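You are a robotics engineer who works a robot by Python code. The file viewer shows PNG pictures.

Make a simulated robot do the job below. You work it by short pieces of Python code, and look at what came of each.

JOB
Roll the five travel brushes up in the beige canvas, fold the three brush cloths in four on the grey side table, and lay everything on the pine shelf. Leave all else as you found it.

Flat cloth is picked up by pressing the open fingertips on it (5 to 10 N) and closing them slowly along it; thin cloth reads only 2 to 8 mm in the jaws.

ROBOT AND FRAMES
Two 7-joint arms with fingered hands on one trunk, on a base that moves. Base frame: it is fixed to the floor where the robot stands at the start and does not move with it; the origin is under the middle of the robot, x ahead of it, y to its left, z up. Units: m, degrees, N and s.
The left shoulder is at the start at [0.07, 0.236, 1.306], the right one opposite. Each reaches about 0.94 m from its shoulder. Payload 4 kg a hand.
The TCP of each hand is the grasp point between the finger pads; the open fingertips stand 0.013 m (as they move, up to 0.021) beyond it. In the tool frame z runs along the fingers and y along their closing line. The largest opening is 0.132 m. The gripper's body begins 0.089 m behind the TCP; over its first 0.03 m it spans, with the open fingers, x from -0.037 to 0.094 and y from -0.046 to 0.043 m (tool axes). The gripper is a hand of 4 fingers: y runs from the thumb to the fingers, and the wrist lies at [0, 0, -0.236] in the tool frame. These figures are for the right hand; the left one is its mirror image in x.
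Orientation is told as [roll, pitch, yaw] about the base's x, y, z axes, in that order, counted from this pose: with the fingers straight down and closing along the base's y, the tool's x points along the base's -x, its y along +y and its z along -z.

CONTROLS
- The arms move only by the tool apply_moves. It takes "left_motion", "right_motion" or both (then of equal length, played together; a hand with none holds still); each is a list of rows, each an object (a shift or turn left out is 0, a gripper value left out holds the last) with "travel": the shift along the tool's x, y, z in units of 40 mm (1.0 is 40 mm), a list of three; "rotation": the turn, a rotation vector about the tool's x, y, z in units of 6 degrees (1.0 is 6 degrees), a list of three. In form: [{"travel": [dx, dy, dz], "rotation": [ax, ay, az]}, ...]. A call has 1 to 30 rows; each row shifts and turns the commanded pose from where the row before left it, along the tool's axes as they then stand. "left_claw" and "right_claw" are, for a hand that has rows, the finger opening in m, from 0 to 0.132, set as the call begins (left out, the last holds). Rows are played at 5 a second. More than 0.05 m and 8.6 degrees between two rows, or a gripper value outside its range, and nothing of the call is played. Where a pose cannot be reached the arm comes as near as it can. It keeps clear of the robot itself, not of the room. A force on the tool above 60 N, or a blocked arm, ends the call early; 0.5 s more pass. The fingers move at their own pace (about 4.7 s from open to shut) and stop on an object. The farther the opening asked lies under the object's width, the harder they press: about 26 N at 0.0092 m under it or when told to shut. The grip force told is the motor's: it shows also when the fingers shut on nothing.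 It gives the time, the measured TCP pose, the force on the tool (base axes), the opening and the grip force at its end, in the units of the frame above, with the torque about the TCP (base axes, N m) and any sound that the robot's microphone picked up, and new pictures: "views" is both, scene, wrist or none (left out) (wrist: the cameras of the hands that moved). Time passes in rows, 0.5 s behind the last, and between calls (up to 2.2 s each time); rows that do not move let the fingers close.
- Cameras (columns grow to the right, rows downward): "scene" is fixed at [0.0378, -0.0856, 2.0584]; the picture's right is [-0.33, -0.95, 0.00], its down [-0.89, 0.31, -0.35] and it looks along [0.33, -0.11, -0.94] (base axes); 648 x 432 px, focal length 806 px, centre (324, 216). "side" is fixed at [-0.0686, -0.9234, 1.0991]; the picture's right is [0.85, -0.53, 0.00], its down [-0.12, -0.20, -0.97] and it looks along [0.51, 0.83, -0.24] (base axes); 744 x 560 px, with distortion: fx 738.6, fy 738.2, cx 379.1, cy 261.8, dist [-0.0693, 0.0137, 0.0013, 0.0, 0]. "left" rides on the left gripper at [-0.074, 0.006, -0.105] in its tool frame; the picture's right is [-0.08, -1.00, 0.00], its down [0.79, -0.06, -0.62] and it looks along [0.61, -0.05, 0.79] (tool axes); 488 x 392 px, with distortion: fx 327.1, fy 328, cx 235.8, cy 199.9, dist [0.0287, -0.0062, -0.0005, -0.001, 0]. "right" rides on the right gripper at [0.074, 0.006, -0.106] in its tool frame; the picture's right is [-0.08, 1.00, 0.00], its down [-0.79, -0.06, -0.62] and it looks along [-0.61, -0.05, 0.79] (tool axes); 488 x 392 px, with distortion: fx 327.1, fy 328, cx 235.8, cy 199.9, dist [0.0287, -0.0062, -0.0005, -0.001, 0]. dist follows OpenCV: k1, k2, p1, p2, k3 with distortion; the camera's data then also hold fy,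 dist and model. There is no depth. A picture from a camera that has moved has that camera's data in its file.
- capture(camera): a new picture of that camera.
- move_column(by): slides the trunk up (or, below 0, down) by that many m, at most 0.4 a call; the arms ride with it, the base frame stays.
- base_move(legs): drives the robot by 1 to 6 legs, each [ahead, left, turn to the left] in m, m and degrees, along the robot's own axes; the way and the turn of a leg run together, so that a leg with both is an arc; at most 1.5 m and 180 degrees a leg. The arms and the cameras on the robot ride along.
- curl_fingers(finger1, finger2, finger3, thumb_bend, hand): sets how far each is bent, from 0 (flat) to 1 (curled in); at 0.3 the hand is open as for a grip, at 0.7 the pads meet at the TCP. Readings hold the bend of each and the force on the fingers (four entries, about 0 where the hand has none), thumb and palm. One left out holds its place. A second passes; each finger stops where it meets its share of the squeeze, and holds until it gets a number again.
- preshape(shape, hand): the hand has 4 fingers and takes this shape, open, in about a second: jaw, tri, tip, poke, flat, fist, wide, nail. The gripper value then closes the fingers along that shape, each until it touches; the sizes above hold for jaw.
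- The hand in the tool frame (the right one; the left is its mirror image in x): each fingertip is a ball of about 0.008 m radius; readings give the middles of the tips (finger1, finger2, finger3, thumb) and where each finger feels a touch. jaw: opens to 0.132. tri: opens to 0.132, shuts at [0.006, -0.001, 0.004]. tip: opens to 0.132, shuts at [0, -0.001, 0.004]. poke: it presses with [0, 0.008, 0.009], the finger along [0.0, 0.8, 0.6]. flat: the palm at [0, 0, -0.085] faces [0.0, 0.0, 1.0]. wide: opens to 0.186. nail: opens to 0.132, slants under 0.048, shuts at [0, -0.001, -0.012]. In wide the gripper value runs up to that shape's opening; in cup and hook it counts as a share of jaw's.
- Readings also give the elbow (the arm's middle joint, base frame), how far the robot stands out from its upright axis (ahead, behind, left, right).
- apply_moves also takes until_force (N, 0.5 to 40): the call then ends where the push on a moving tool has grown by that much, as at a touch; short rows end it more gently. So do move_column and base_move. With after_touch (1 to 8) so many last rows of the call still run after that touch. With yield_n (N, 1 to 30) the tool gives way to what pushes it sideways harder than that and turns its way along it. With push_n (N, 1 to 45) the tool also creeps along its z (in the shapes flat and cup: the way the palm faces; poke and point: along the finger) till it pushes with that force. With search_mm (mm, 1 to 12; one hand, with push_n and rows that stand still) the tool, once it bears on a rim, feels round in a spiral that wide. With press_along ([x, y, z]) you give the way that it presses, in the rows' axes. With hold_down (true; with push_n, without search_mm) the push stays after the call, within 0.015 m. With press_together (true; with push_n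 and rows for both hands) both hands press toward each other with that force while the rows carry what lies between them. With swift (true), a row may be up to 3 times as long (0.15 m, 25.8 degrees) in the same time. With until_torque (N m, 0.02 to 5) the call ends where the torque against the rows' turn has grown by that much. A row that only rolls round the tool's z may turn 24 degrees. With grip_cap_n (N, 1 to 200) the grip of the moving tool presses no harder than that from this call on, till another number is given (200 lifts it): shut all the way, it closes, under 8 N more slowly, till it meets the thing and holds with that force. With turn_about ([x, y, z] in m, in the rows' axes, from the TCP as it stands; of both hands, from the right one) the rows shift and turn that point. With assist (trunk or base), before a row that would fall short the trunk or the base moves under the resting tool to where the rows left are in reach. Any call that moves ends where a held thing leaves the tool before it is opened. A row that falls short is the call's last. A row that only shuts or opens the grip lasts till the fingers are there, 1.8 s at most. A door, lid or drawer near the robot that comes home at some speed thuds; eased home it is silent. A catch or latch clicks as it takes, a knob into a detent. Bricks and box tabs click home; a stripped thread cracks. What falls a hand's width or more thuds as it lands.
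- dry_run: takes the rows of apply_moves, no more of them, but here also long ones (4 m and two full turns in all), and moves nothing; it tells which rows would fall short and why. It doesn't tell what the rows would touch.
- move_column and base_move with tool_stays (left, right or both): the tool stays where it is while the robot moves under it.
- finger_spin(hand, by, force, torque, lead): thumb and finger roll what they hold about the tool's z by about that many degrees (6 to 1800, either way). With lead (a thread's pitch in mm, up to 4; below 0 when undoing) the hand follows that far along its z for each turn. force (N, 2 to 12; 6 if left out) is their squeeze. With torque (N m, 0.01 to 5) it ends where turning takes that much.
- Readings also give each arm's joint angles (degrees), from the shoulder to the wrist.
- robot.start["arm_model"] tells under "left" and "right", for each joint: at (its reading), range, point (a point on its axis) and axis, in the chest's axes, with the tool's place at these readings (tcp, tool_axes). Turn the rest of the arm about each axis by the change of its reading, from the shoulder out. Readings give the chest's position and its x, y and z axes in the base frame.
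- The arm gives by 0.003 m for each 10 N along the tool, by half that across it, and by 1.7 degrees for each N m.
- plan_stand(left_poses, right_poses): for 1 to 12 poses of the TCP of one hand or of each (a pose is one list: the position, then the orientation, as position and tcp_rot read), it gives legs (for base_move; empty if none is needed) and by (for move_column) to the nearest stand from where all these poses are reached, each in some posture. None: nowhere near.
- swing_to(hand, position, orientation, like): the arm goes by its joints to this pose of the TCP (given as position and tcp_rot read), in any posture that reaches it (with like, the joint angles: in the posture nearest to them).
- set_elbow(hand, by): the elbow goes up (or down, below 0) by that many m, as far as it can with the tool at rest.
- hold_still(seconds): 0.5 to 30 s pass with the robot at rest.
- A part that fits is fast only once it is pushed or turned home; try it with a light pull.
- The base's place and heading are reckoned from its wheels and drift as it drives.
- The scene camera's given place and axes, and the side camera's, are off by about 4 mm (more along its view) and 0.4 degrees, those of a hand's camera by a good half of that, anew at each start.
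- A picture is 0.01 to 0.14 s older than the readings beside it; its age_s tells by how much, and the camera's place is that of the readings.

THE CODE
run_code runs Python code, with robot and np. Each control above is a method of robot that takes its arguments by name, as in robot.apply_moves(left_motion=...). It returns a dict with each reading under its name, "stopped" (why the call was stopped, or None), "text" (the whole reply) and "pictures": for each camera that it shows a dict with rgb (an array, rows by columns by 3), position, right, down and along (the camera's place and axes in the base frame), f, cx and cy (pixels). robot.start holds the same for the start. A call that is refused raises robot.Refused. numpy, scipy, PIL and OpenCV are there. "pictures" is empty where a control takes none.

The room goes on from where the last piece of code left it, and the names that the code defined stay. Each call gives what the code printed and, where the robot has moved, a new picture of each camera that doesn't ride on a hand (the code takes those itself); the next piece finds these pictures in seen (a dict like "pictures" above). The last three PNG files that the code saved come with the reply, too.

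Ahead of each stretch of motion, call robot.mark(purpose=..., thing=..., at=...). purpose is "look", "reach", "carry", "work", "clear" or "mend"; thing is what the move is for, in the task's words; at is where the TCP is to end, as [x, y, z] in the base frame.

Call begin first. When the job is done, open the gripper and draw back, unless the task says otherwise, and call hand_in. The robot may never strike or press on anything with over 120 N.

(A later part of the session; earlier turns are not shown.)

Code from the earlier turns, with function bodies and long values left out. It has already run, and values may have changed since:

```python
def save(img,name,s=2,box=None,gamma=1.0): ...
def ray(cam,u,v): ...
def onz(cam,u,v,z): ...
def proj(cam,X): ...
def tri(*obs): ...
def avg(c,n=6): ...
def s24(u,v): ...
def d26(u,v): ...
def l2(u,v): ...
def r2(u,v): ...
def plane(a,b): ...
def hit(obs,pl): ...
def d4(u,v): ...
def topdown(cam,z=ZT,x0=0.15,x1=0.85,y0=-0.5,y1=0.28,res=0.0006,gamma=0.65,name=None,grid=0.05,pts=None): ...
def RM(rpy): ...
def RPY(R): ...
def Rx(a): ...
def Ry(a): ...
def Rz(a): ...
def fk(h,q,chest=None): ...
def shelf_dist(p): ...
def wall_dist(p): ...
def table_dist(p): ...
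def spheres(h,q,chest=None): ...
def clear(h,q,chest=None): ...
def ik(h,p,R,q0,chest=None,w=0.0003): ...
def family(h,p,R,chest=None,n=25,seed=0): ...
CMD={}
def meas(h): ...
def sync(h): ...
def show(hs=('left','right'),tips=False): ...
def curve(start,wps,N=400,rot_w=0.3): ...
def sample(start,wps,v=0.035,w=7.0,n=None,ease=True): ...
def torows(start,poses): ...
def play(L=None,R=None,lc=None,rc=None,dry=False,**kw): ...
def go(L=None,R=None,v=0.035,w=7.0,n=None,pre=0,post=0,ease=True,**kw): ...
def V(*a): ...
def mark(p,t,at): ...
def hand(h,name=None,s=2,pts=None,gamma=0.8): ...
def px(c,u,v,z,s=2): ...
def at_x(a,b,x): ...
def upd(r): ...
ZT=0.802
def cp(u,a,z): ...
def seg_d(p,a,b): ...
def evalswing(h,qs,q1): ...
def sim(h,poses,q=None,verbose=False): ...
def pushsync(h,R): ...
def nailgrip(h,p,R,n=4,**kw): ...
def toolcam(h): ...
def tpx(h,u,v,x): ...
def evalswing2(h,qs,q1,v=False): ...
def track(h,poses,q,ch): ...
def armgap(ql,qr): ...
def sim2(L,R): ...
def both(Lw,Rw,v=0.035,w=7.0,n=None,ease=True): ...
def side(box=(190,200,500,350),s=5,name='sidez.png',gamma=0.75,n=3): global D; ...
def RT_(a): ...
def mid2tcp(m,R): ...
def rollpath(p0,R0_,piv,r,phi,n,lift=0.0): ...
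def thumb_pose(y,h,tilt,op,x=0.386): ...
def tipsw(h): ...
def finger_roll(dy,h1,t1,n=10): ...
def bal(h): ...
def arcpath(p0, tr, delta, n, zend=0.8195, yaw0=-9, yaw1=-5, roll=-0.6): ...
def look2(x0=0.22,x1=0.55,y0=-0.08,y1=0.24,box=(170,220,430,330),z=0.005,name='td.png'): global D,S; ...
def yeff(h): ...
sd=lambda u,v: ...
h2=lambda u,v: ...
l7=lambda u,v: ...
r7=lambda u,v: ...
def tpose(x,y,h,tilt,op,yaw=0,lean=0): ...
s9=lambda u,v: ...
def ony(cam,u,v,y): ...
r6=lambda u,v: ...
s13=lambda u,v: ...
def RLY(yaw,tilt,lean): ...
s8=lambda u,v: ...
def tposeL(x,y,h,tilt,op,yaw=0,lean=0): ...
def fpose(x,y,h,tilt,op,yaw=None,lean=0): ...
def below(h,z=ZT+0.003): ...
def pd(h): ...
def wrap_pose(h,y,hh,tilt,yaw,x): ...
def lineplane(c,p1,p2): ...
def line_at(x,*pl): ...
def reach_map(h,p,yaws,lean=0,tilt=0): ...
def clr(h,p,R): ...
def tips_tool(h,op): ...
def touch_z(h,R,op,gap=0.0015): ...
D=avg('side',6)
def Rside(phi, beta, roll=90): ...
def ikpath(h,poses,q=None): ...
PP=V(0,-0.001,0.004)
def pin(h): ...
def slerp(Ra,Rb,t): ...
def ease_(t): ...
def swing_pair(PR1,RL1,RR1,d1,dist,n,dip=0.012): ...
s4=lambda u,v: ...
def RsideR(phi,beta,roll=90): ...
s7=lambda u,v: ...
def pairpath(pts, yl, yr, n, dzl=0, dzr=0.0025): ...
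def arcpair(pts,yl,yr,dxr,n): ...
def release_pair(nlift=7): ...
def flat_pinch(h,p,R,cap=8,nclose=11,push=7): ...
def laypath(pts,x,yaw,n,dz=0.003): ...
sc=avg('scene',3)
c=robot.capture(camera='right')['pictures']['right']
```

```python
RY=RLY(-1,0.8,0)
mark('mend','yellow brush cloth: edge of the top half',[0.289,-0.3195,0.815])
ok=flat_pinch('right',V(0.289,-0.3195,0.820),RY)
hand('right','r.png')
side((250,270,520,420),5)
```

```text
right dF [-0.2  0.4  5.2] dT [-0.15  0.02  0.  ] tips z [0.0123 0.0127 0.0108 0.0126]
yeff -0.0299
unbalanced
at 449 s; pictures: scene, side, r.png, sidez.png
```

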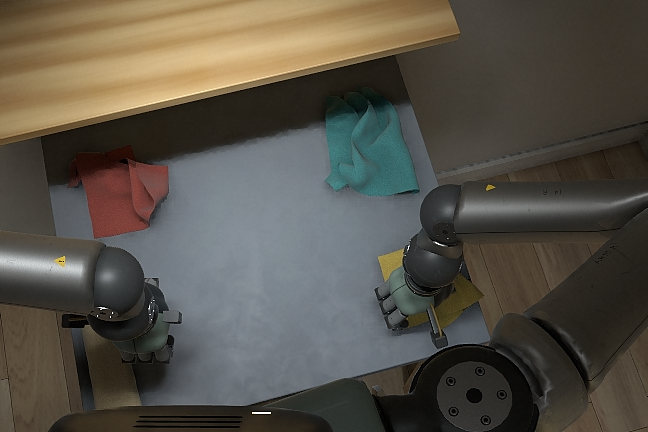

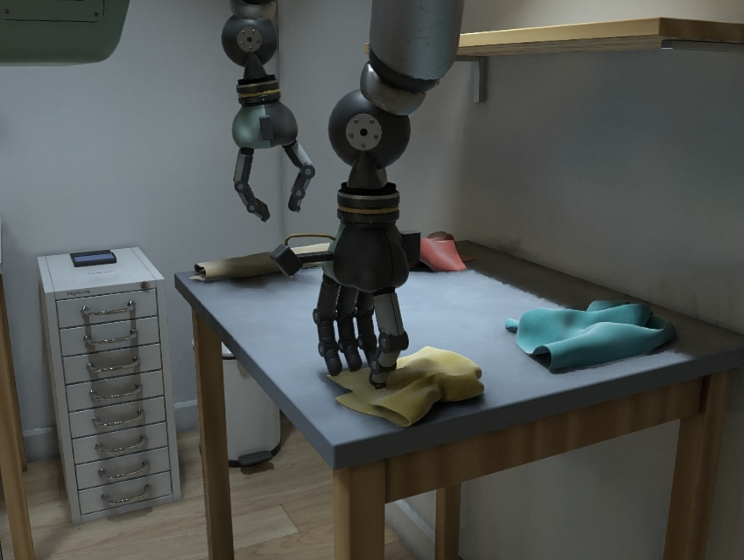

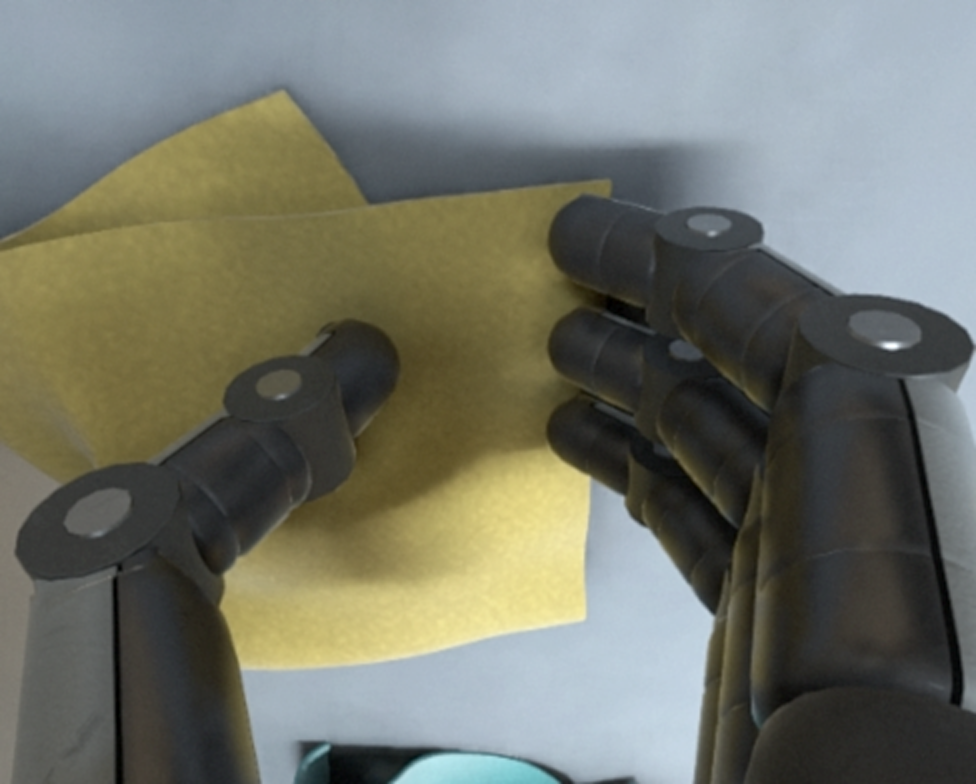

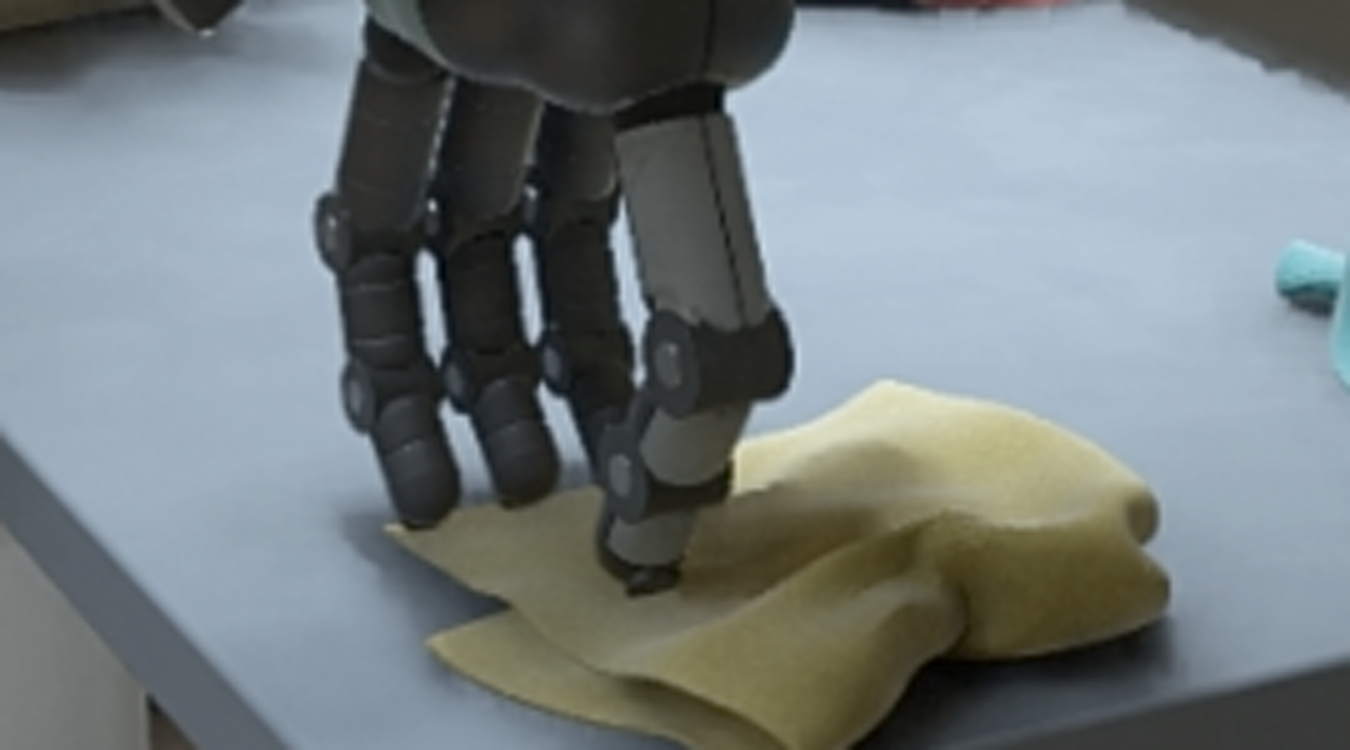

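```python
RY=RLY(-1,-2.6,0)
p=CMD['right'][0].copy()
p[0]=0.289;p[1]=-0.3195
play(R=[(p,RY)]*4,push_n=6.5)
ye=yeff('right');bal('right');print(ye)
if abs(ye)<0.02:
    pushsync('right',RY)
    play(R=[CMD['right']]*11,rc=0,push_n=7,grip_cap_n=8)
    show(['right'],True);print('pd',pd('right'))
hand('right','r.png')
side((250,270,520,420),5)
```

```text
right dF [-1.2  0.7  6.3] dT [ 0.05 -0.1   0.04] tips z [0.0104 0.011  0.01   0.0131]
0.006879245757306724
t 454.1 stopped None chest z 1.3057
right [0.2897, -0.3194, 0.817] [-2.8, -0.5, -1.3] F [0.8, 0.2, 7.9] open 0.0015 grip 7.9 ff [0.1, 0.0, 0.0, 0.0, 0.0, 0.0] q [74.4, 69.4, -114.7, 131.3, -64.2, -31.2, 58.1] cmd-meas [0. 0. 0.] {'shelf': 0.18, 'wall': 0.411, 'table': 0.078}
   tips [[0.0231, -0.0033, 0.0028], [0.0001, 0.0087, 0.0035], [-0.0228, 0.0012, 0.0036], [-0.0002, -0.0114, 0.0023]] bend [0.74, 0.7, 0.73, 0.68]
pd 0.0201
at 454 s; pictures: scene, side, r.png, sidez.png
```

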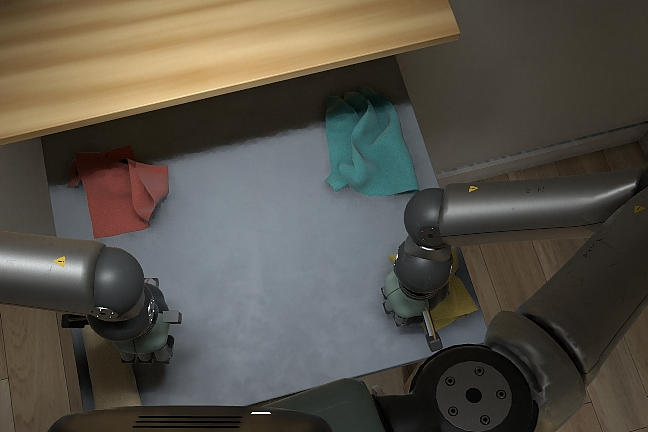

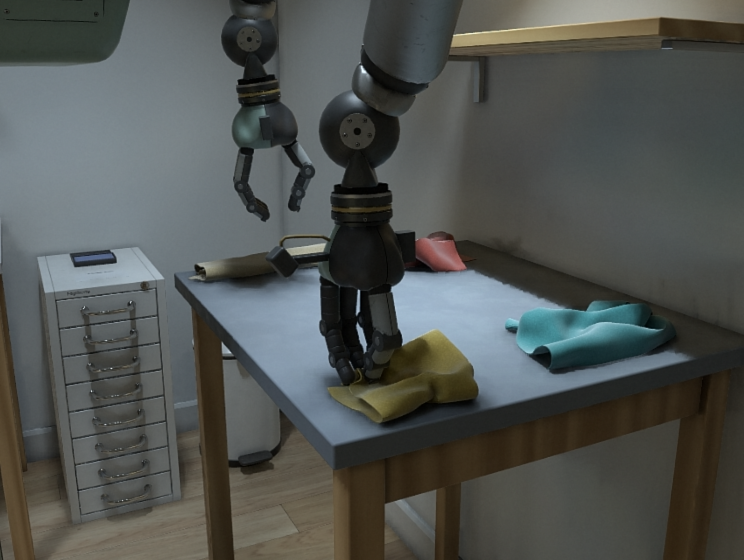

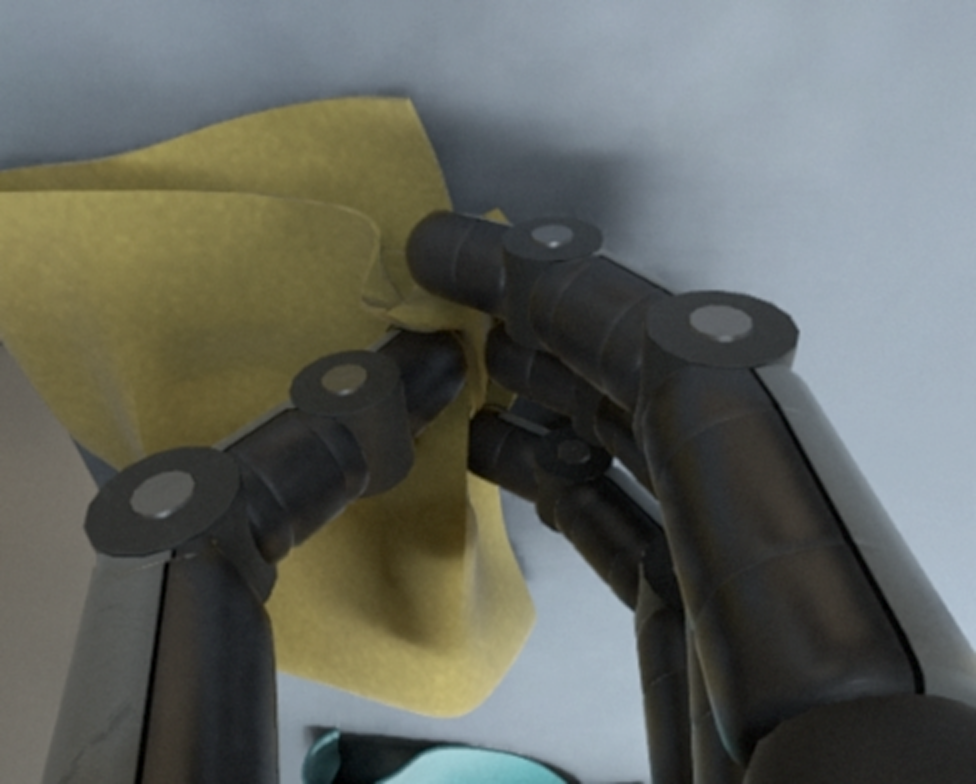

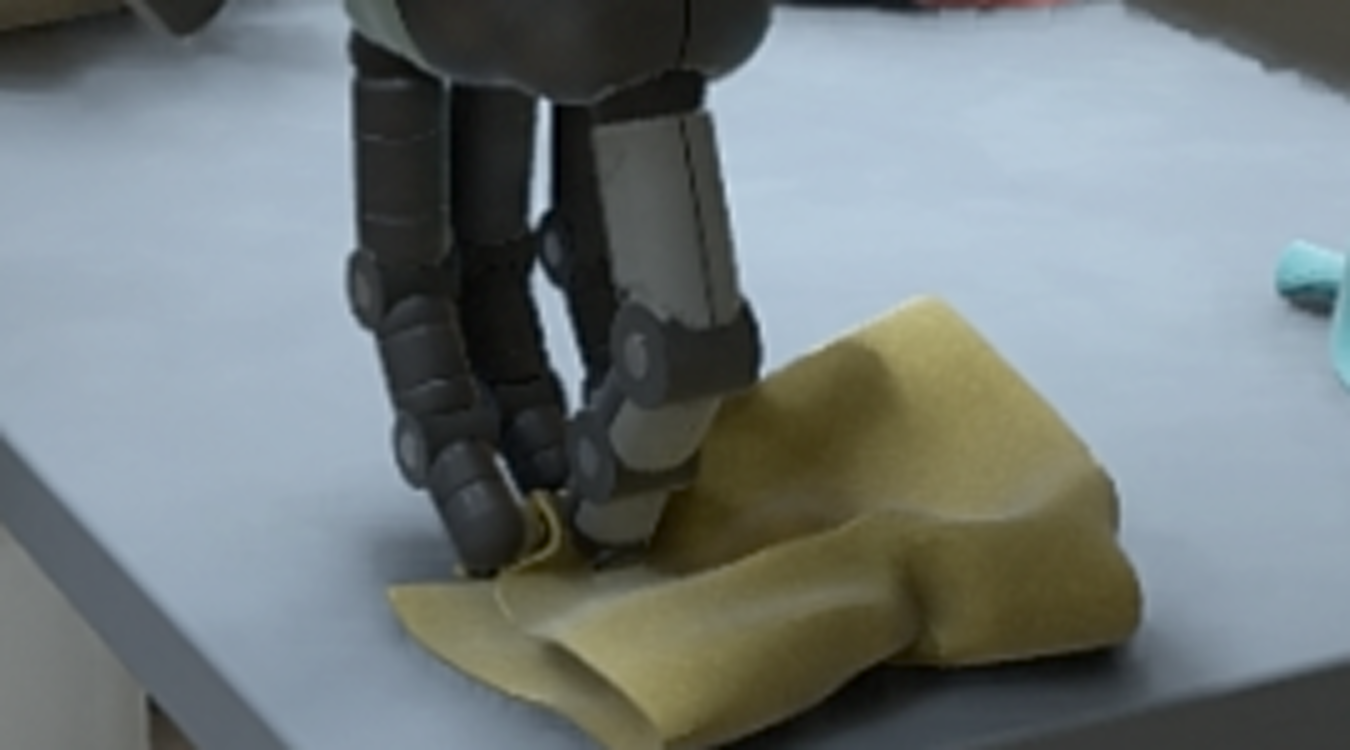

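```python
mark('mend','yellow brush cloth: open the second fold',[0.30,-0.36,0.885])
p,R=CMD['right']
W=[(p+V(0,0,0.004),R),(p+V(0,-0.001,0.010),R),(p+V(0,-0.003,0.020),RLY(-1,0,0))]
W+=sample(W[-1],[(V(0.30,-0.36,0.885),RLY(-1,5,0))],n=4,ease=False)
play(R=W)
show(['right'],True);print(pd('right'))
hand('right','r.png')
side((250,240,520,420),5)
```

```text
t 456.0 stopped None chest z 1.3057
right [0.2989, -0.3602, 0.8827] [5.2, 0.5, -0.8] F [0.0, 0.2, -0.1] open 0.0 grip 7.7 ff [0.1, 0.0, 0.1, 0.0, 0.0, 0.1] q [81.9, 87.0, -107.4, 133.3, -67.7, -13.5, 43.4] cmd-meas [1.1 0.2 2.3] {'shelf': 0.184, 'wall': 0.414, 'table': 0.144}
   tips [[0.023, -0.0039, 0.0033], [0.0, 0.0091, 0.0055], [-0.0229, -0.0001, 0.0039], [0.0003, -0.0094, 0.0019]] bend [0.75, 0.69, 0.73, 0.69]
0.0185
at 456 s; pictures: scene, side, r.png, sidez.png
```

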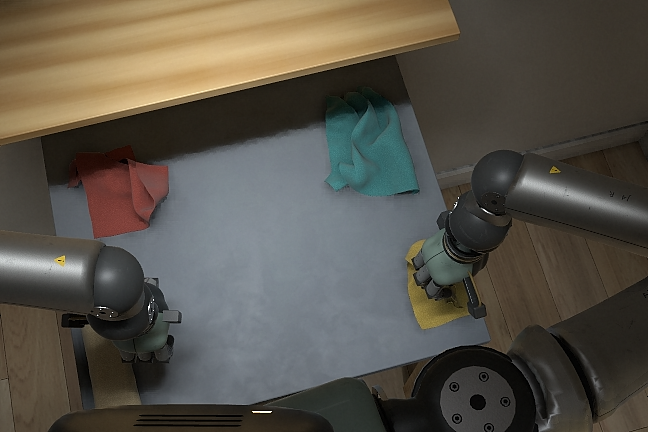

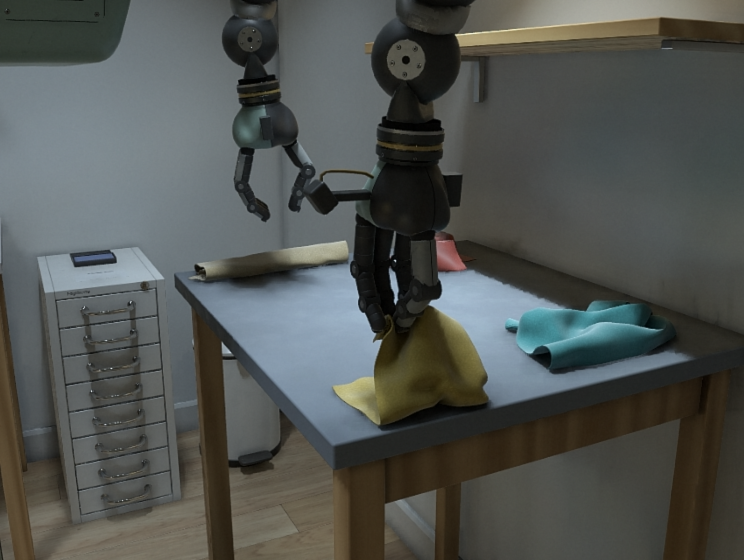

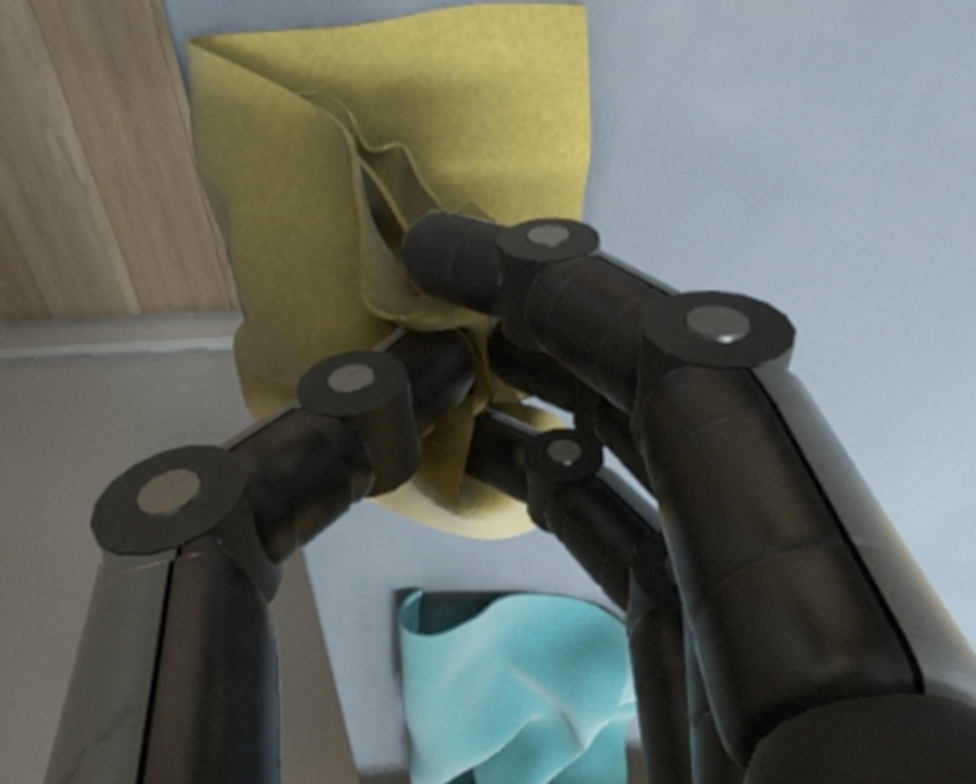

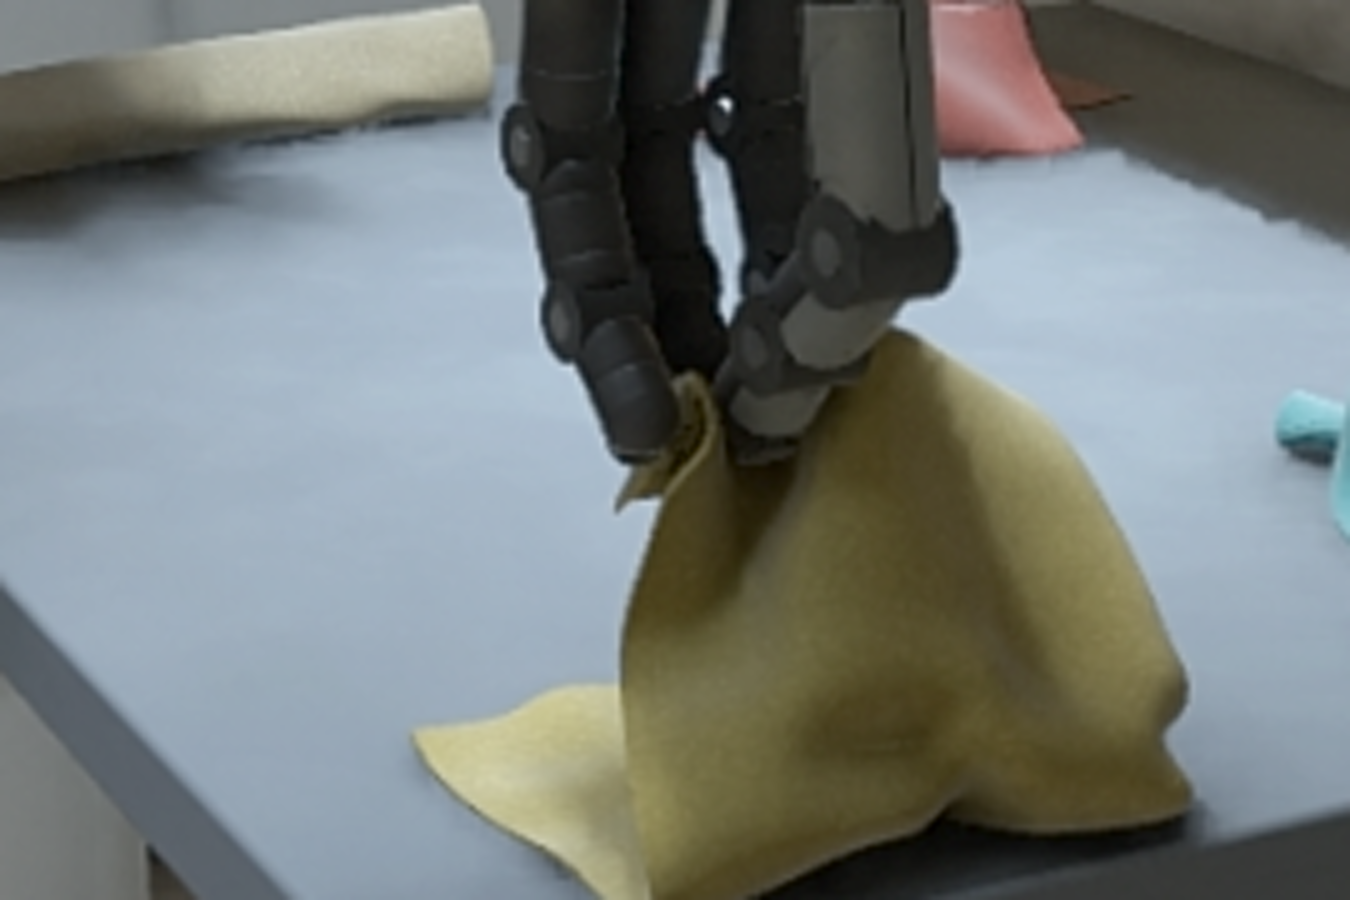

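```python
R1=RLY(-1,10,0)
W=sample(CMD['right'],[(V(0.318,-0.405,0.95),RLY(-1,8,0)),(V(0.345,-0.45,ZT+0.235),R1)],n=9)
sim('right',W)
play(R=W,dry=True)
mark('mend','yellow brush cloth: let the strip hang straight',list(W[-1][0]))
play(R=W+[W[-1]]*2)
show(['right'],True);print(pd('right'))
hand('right','r.png')
side((280,130,580,420),4)
```

```text
sim right end q [ 32. 100. -31. 122. -82.  17.  29.] err 0.0 {'shelf': 0.145, 'wall': 0.373, 'table': 0.153}
every row is in reach
right fingertips at the last pose, as now bent (base frame): [[0.323, -0.453, 1.031], [0.346, -0.44, 1.031], [0.369, -0.45, 1.03], [0.345, -0.459, 1.031]]
t 458.8 stopped None chest z 1.3064
right [0.3462, -0.4505, 1.0343] [9.8, 0.4, -0.6] F [0.1, 0.2, -0.5] open 0.0 grip 7.9 ff [0.0, 0.1, 0.0, 0.0, 0.0, 0.1] q [34.7, 99.0, -32.9, 122.0, -83.5, 16.1, 28.7] cmd-meas [-1.2  0.5  2.7] {'shelf': 0.146, 'wall': 0.374, 'table': 0.296}
   tips [[0.023, -0.0039, 0.0033], [0.0, 0.0091, 0.0055], [-0.0229, -0.0001, 0.0039], [0.0003, -0.0094, 0.0019]] bend [0.75, 0.69, 0.73, 0.69]
0.0185
at 460 s; pictures: scene, side, r.png, sidez.png
```

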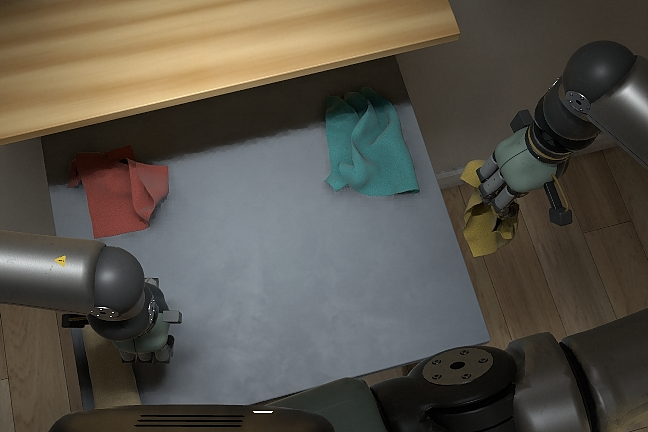

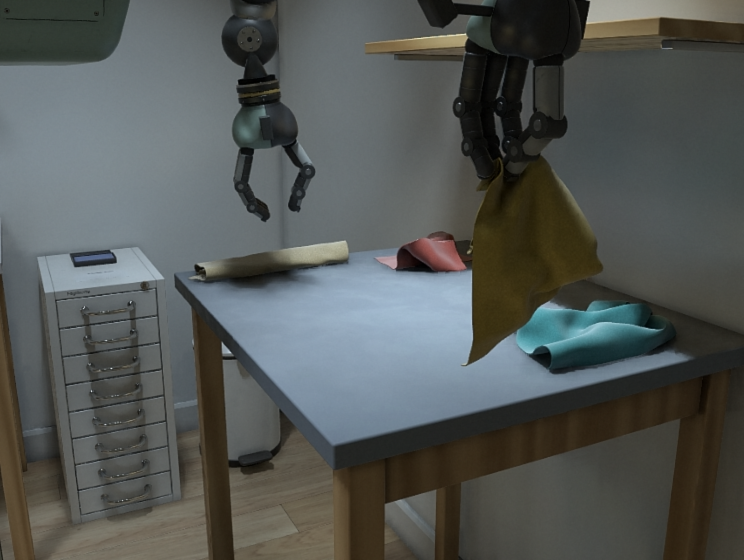

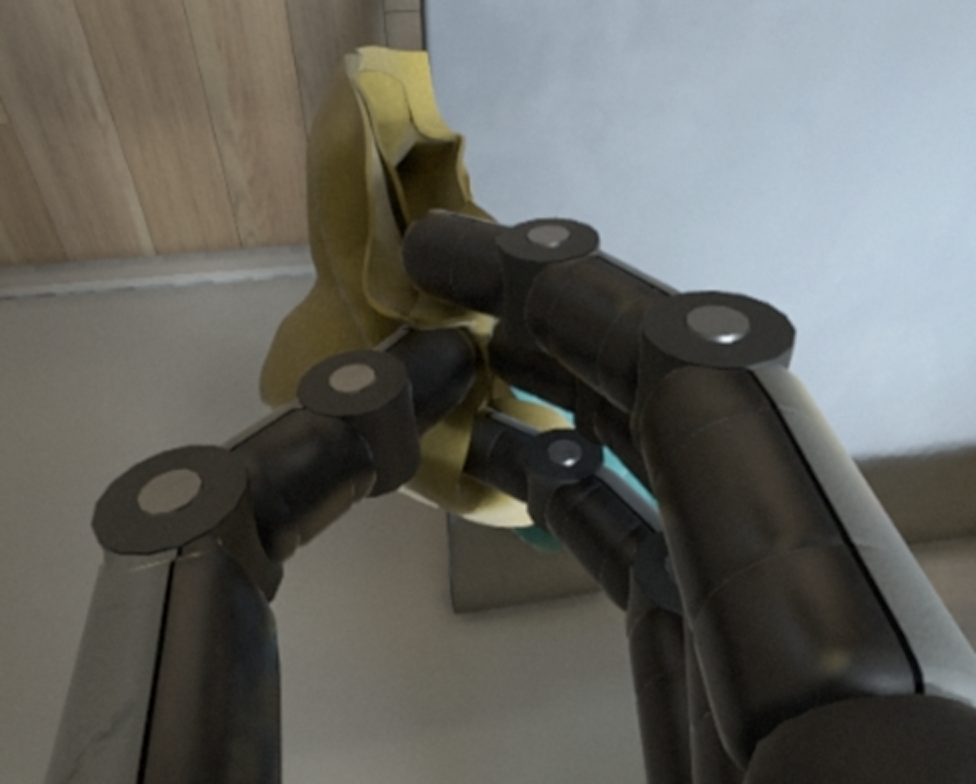

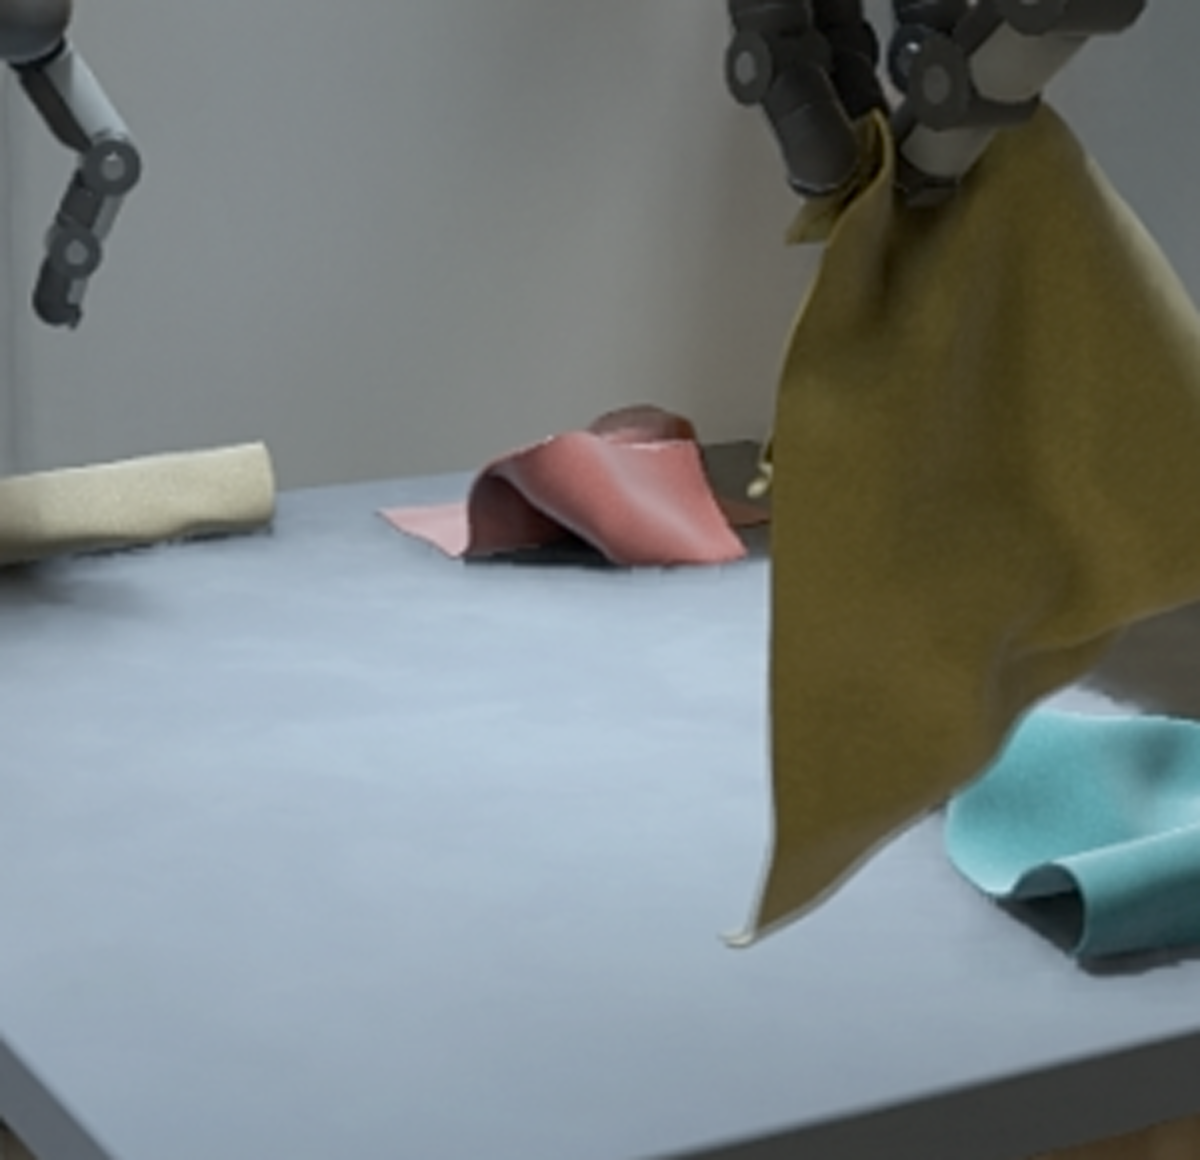

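```python
sc=avg('scene',5)
save(sc['rgb'],'scz.png',7,box=(430,130,570,280),gamma=0.6)
side((430,140,640,380),5,gamma=0.55,n=5)
hand('left','l.png')
```

```text
at 460 s; pictures: scz.png, sidez.png, l.png
```

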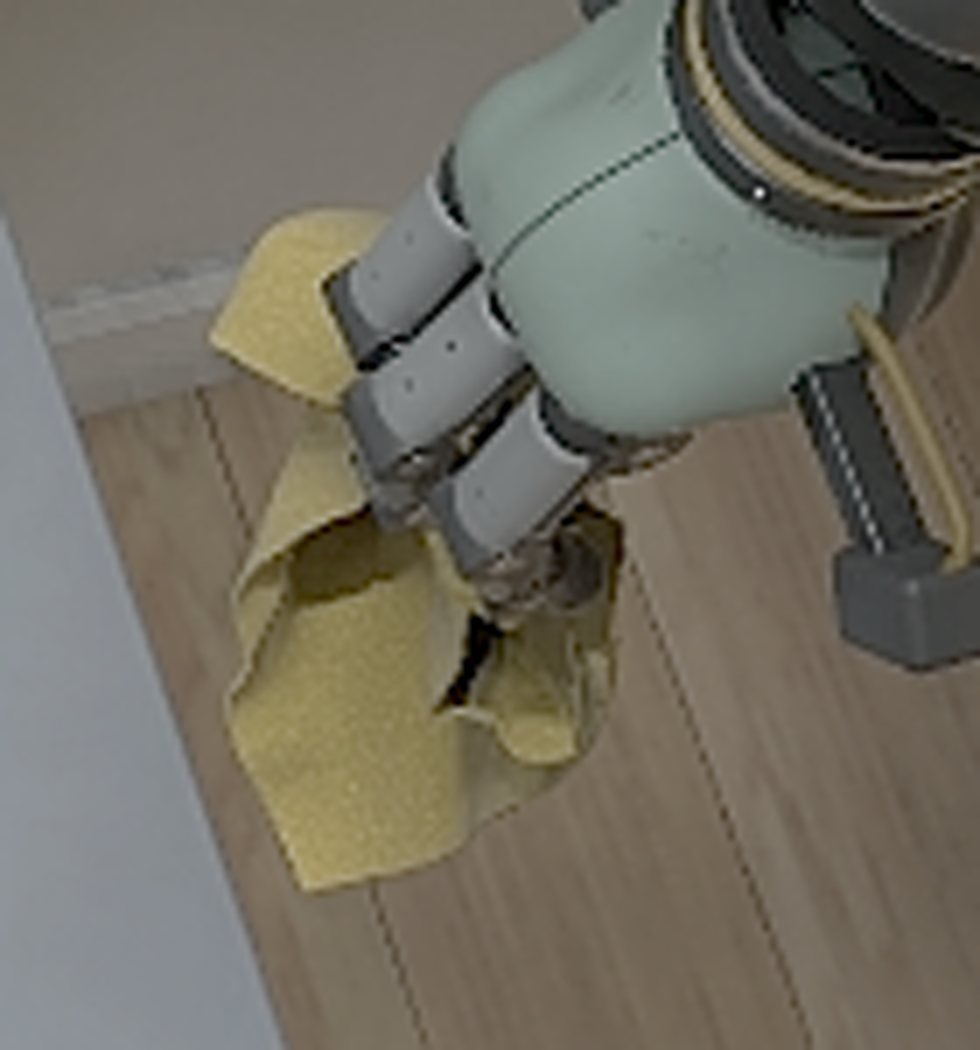

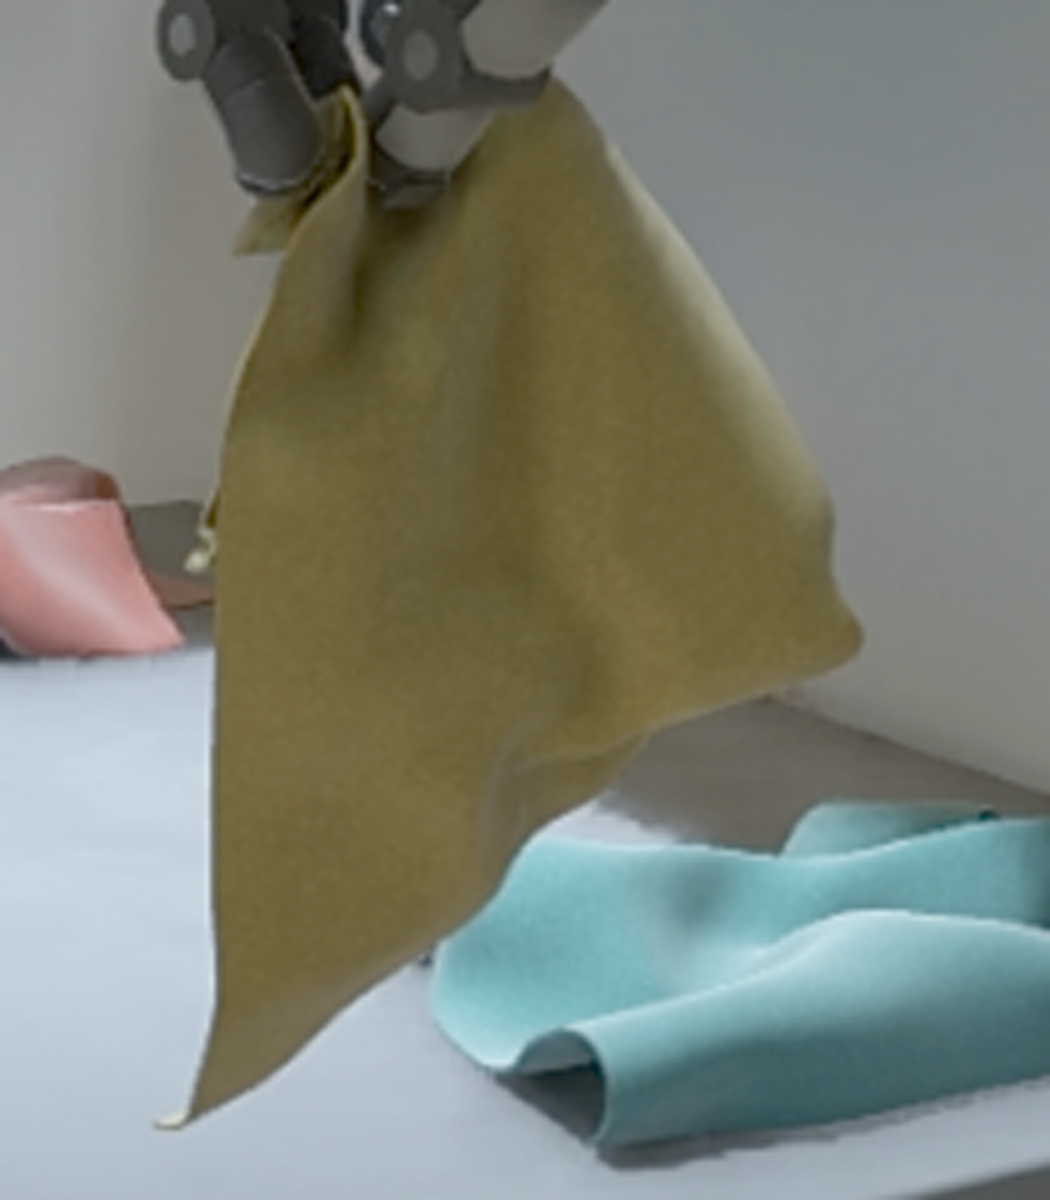

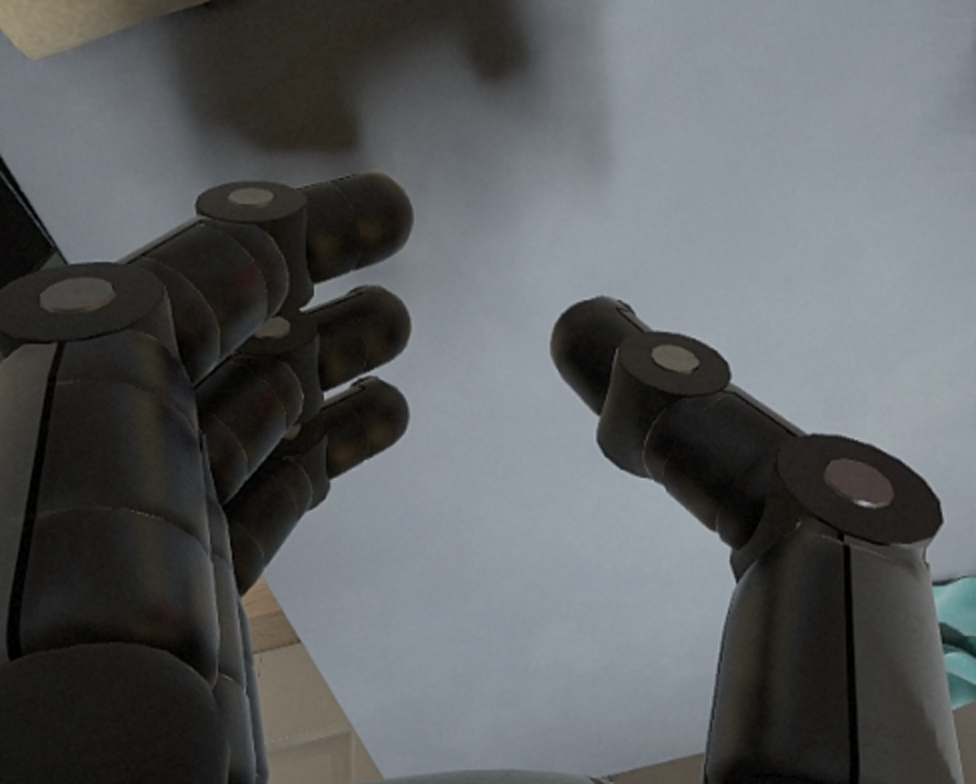

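```python
cr=hand('right','r.png',s=3,gamma=0.65)
H2=lambda c,u,v,s=2:(c,(u+.5)/s-.5,(v+.5)/s-.5)
print('A',tri((D,461.6,364.6),(sc,473.2,256.7)),tri((D,461.6,364.6),H2(cr,427,52)))
print('B',tri((D,467.6,252.6),(sc,462.4,230.3)),tri((D,467.6,252.6),H2(cr,463,137)))
print('K',tri((D,601.6,267.6),H2(cr,265,398)))
print('T',tri((sc,459.6,178.9),H2(cr,572,418)))
print('topnear',tri((D,476.6,190),(sc,492.3,231)))
print(pin('right'))
```

```text
A (array([ 0.323 , -0.4314,  0.8516]), [0.0005, 0.0005]) (array([ 0.3208, -0.435 ,  0.8535]), [0.0001, 0.0001])
B (array([ 0.3445, -0.4058,  0.9472]), [0.0022, 0.0022]) (array([ 0.3236, -0.4371,  0.9567]), [0.0012, 0.0012])
K (array([ 0.4037, -0.5141,  0.9489]), [0.0004, 0.0004])
T (array([ 0.4036, -0.4173,  0.9897]), [0.0015, 0.0015])
topnear (array([ 0.3207, -0.433 ,  1.0069]), [0.0105, 0.0105])
[ 0.34499494 -0.45029017  1.03288712]
at 460 s; pictures: r.png
```

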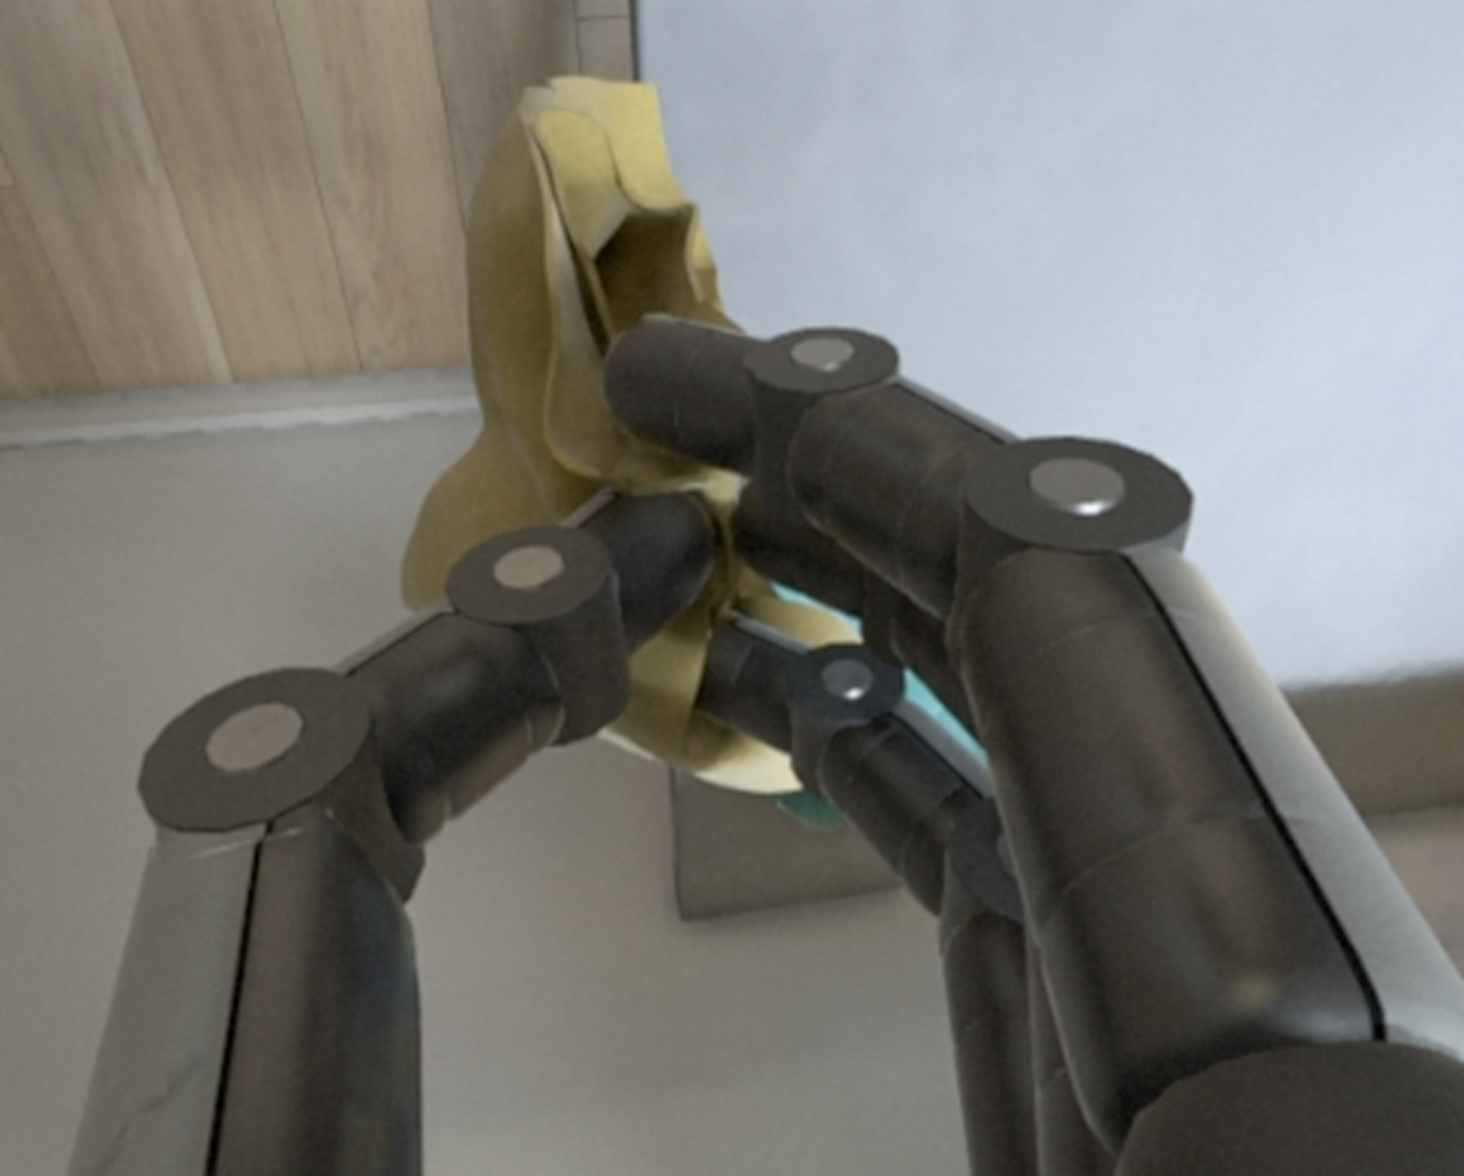

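```python
def pw(x,y,h,yaw,tilt,lean,dz=0.003):
    R=RLY(yaw,tilt,lean);return (V(x,y,ZT+h+dz)-R@PP,R)
W=sample(CMD['right'],[pw(0.335,-0.37,0.222,-2,14,-3),pw(0.32,-0.297,0.203,-3,20,-7),pw(0.32,-0.302,0.176,-3,19,-6),pw(0.321,-0.326,0.14,-3,14,-3),pw(0.323,-0.345,0.105,-3,8,0),pw(0.323,-0.344,0.085,-3,3,0)],n=18)
sim('right',W,verbose=True)
play(R=W,dry=True)
```

```text
[ 0.344 -0.442  1.037] [ 31. 100. -30. 123. -82.  17.  30.] 0.0 {'shelf': 0.144, 'wall': 0.373, 'table': 0.297}
[ 0.343 -0.427  1.036] [ 28.  99. -26. 124. -82.  17.  33.] 0.0 {'shelf': 0.144, 'wall': 0.375, 'table': 0.295}
[ 0.341 -0.409  1.035] [ 24.  98. -22. 126. -82.  18.  36.] 0.0 {'shelf': 0.145, 'wall': 0.376, 'table': 0.293}
[ 0.338 -0.392  1.034] [ 19.  96. -16. 128. -82.  18.  39.] 0.0 {'shelf': 0.147, 'wall': 0.377, 'table': 0.291}
[ 0.336 -0.374  1.032] [ 11.  95.  -8. 130. -82.  18.  43.] 0.0 {'shelf': 0.149, 'wall': 0.378, 'table': 0.288}
[ 0.333 -0.357  1.03 ] [  0.  98.   0. 132. -77.  19.  46.] 0.0 {'shelf': 0.151, 'wall': 0.379, 'table': 0.286}
[ 0.33  -0.339  1.027] [ -6. 100.   4. 133. -73.  20.  50.] 0.0 {'shelf': 0.154, 'wall': 0.381, 'table': 0.283}
[ 0.326 -0.322  1.024] [-11. 102.   7. 135. -69.  20.  53.] 0.0 {'shelf': 0.157, 'wall': 0.383, 'table': 0.279}
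[ 0.322 -0.306  1.019] [-16. 104.  10. 136. -65.  20.  56.] 0.0 {'shelf': 0.159, 'wall': 0.385, 'table': 0.273}
[ 0.32  -0.298  1.006] [-20. 104.  10. 136. -62.  19.  56.] 0.0 {'shelf': 0.158, 'wall': 0.385, 'table': 0.259}
[ 0.32  -0.301  0.989] [-23. 104.  10. 135. -60.  16.  55.] 0.0 {'shelf': 0.158, 'wall': 0.387, 'table': 0.242}
[ 0.321 -0.309  0.973] [-25. 104.   9. 135. -58.  12.  54.] 0.0 {'shelf': 0.16, 'wall': 0.39, 'table': 0.227}
[ 0.321 -0.319  0.958] [-27. 104.   8. 134. -58.   8.  52.] 0.0 {'shelf': 0.163, 'wall': 0.394, 'table': 0.214}
[ 0.321 -0.329  0.944] [-29. 104.   8. 134. -57.   4.  51.] 0.0 {'shelf': 0.166, 'wall': 0.397, 'table': 0.201}
[ 0.322 -0.339  0.929] [-32. 105.   8. 134. -55.   0.  50.] 0.0 {'shelf': 0.169, 'wall': 0.398, 'table': 0.187}
[ 0.323 -0.345  0.913] [-38. 108.  10. 134. -52.  -5.  51.] 0.0 {'shelf': 0.171, 'wall': 0.399, 'table': 0.172}
[ 0.323 -0.344  0.9  ] [-46. 113.  13. 134. -49.  -8.  54.] 0.0 {'shelf': 0.168, 'wall': 0.395, 'table': 0.16}
[ 0.323 -0.343  0.894] [-49. 116.  14. 134. -48. -10.  56.] 0.0 {'shelf': 0.165, 'wall': 0.393, 'table': 0.154}
sim right end q [-49. 116.  14. 134. -48. -10.  56.] err 0.0 {'shelf': 0.144, 'wall': 0.373, 'table': 0.154}
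every row is in reach
right fingertips at the last pose, as now bent (base frame): [[0.299, -0.346, 0.888], [0.323, -0.333, 0.887], [0.345, -0.344, 0.887], [0.322, -0.352, 0.889]]
at 460 s; pictures: scene, side
```

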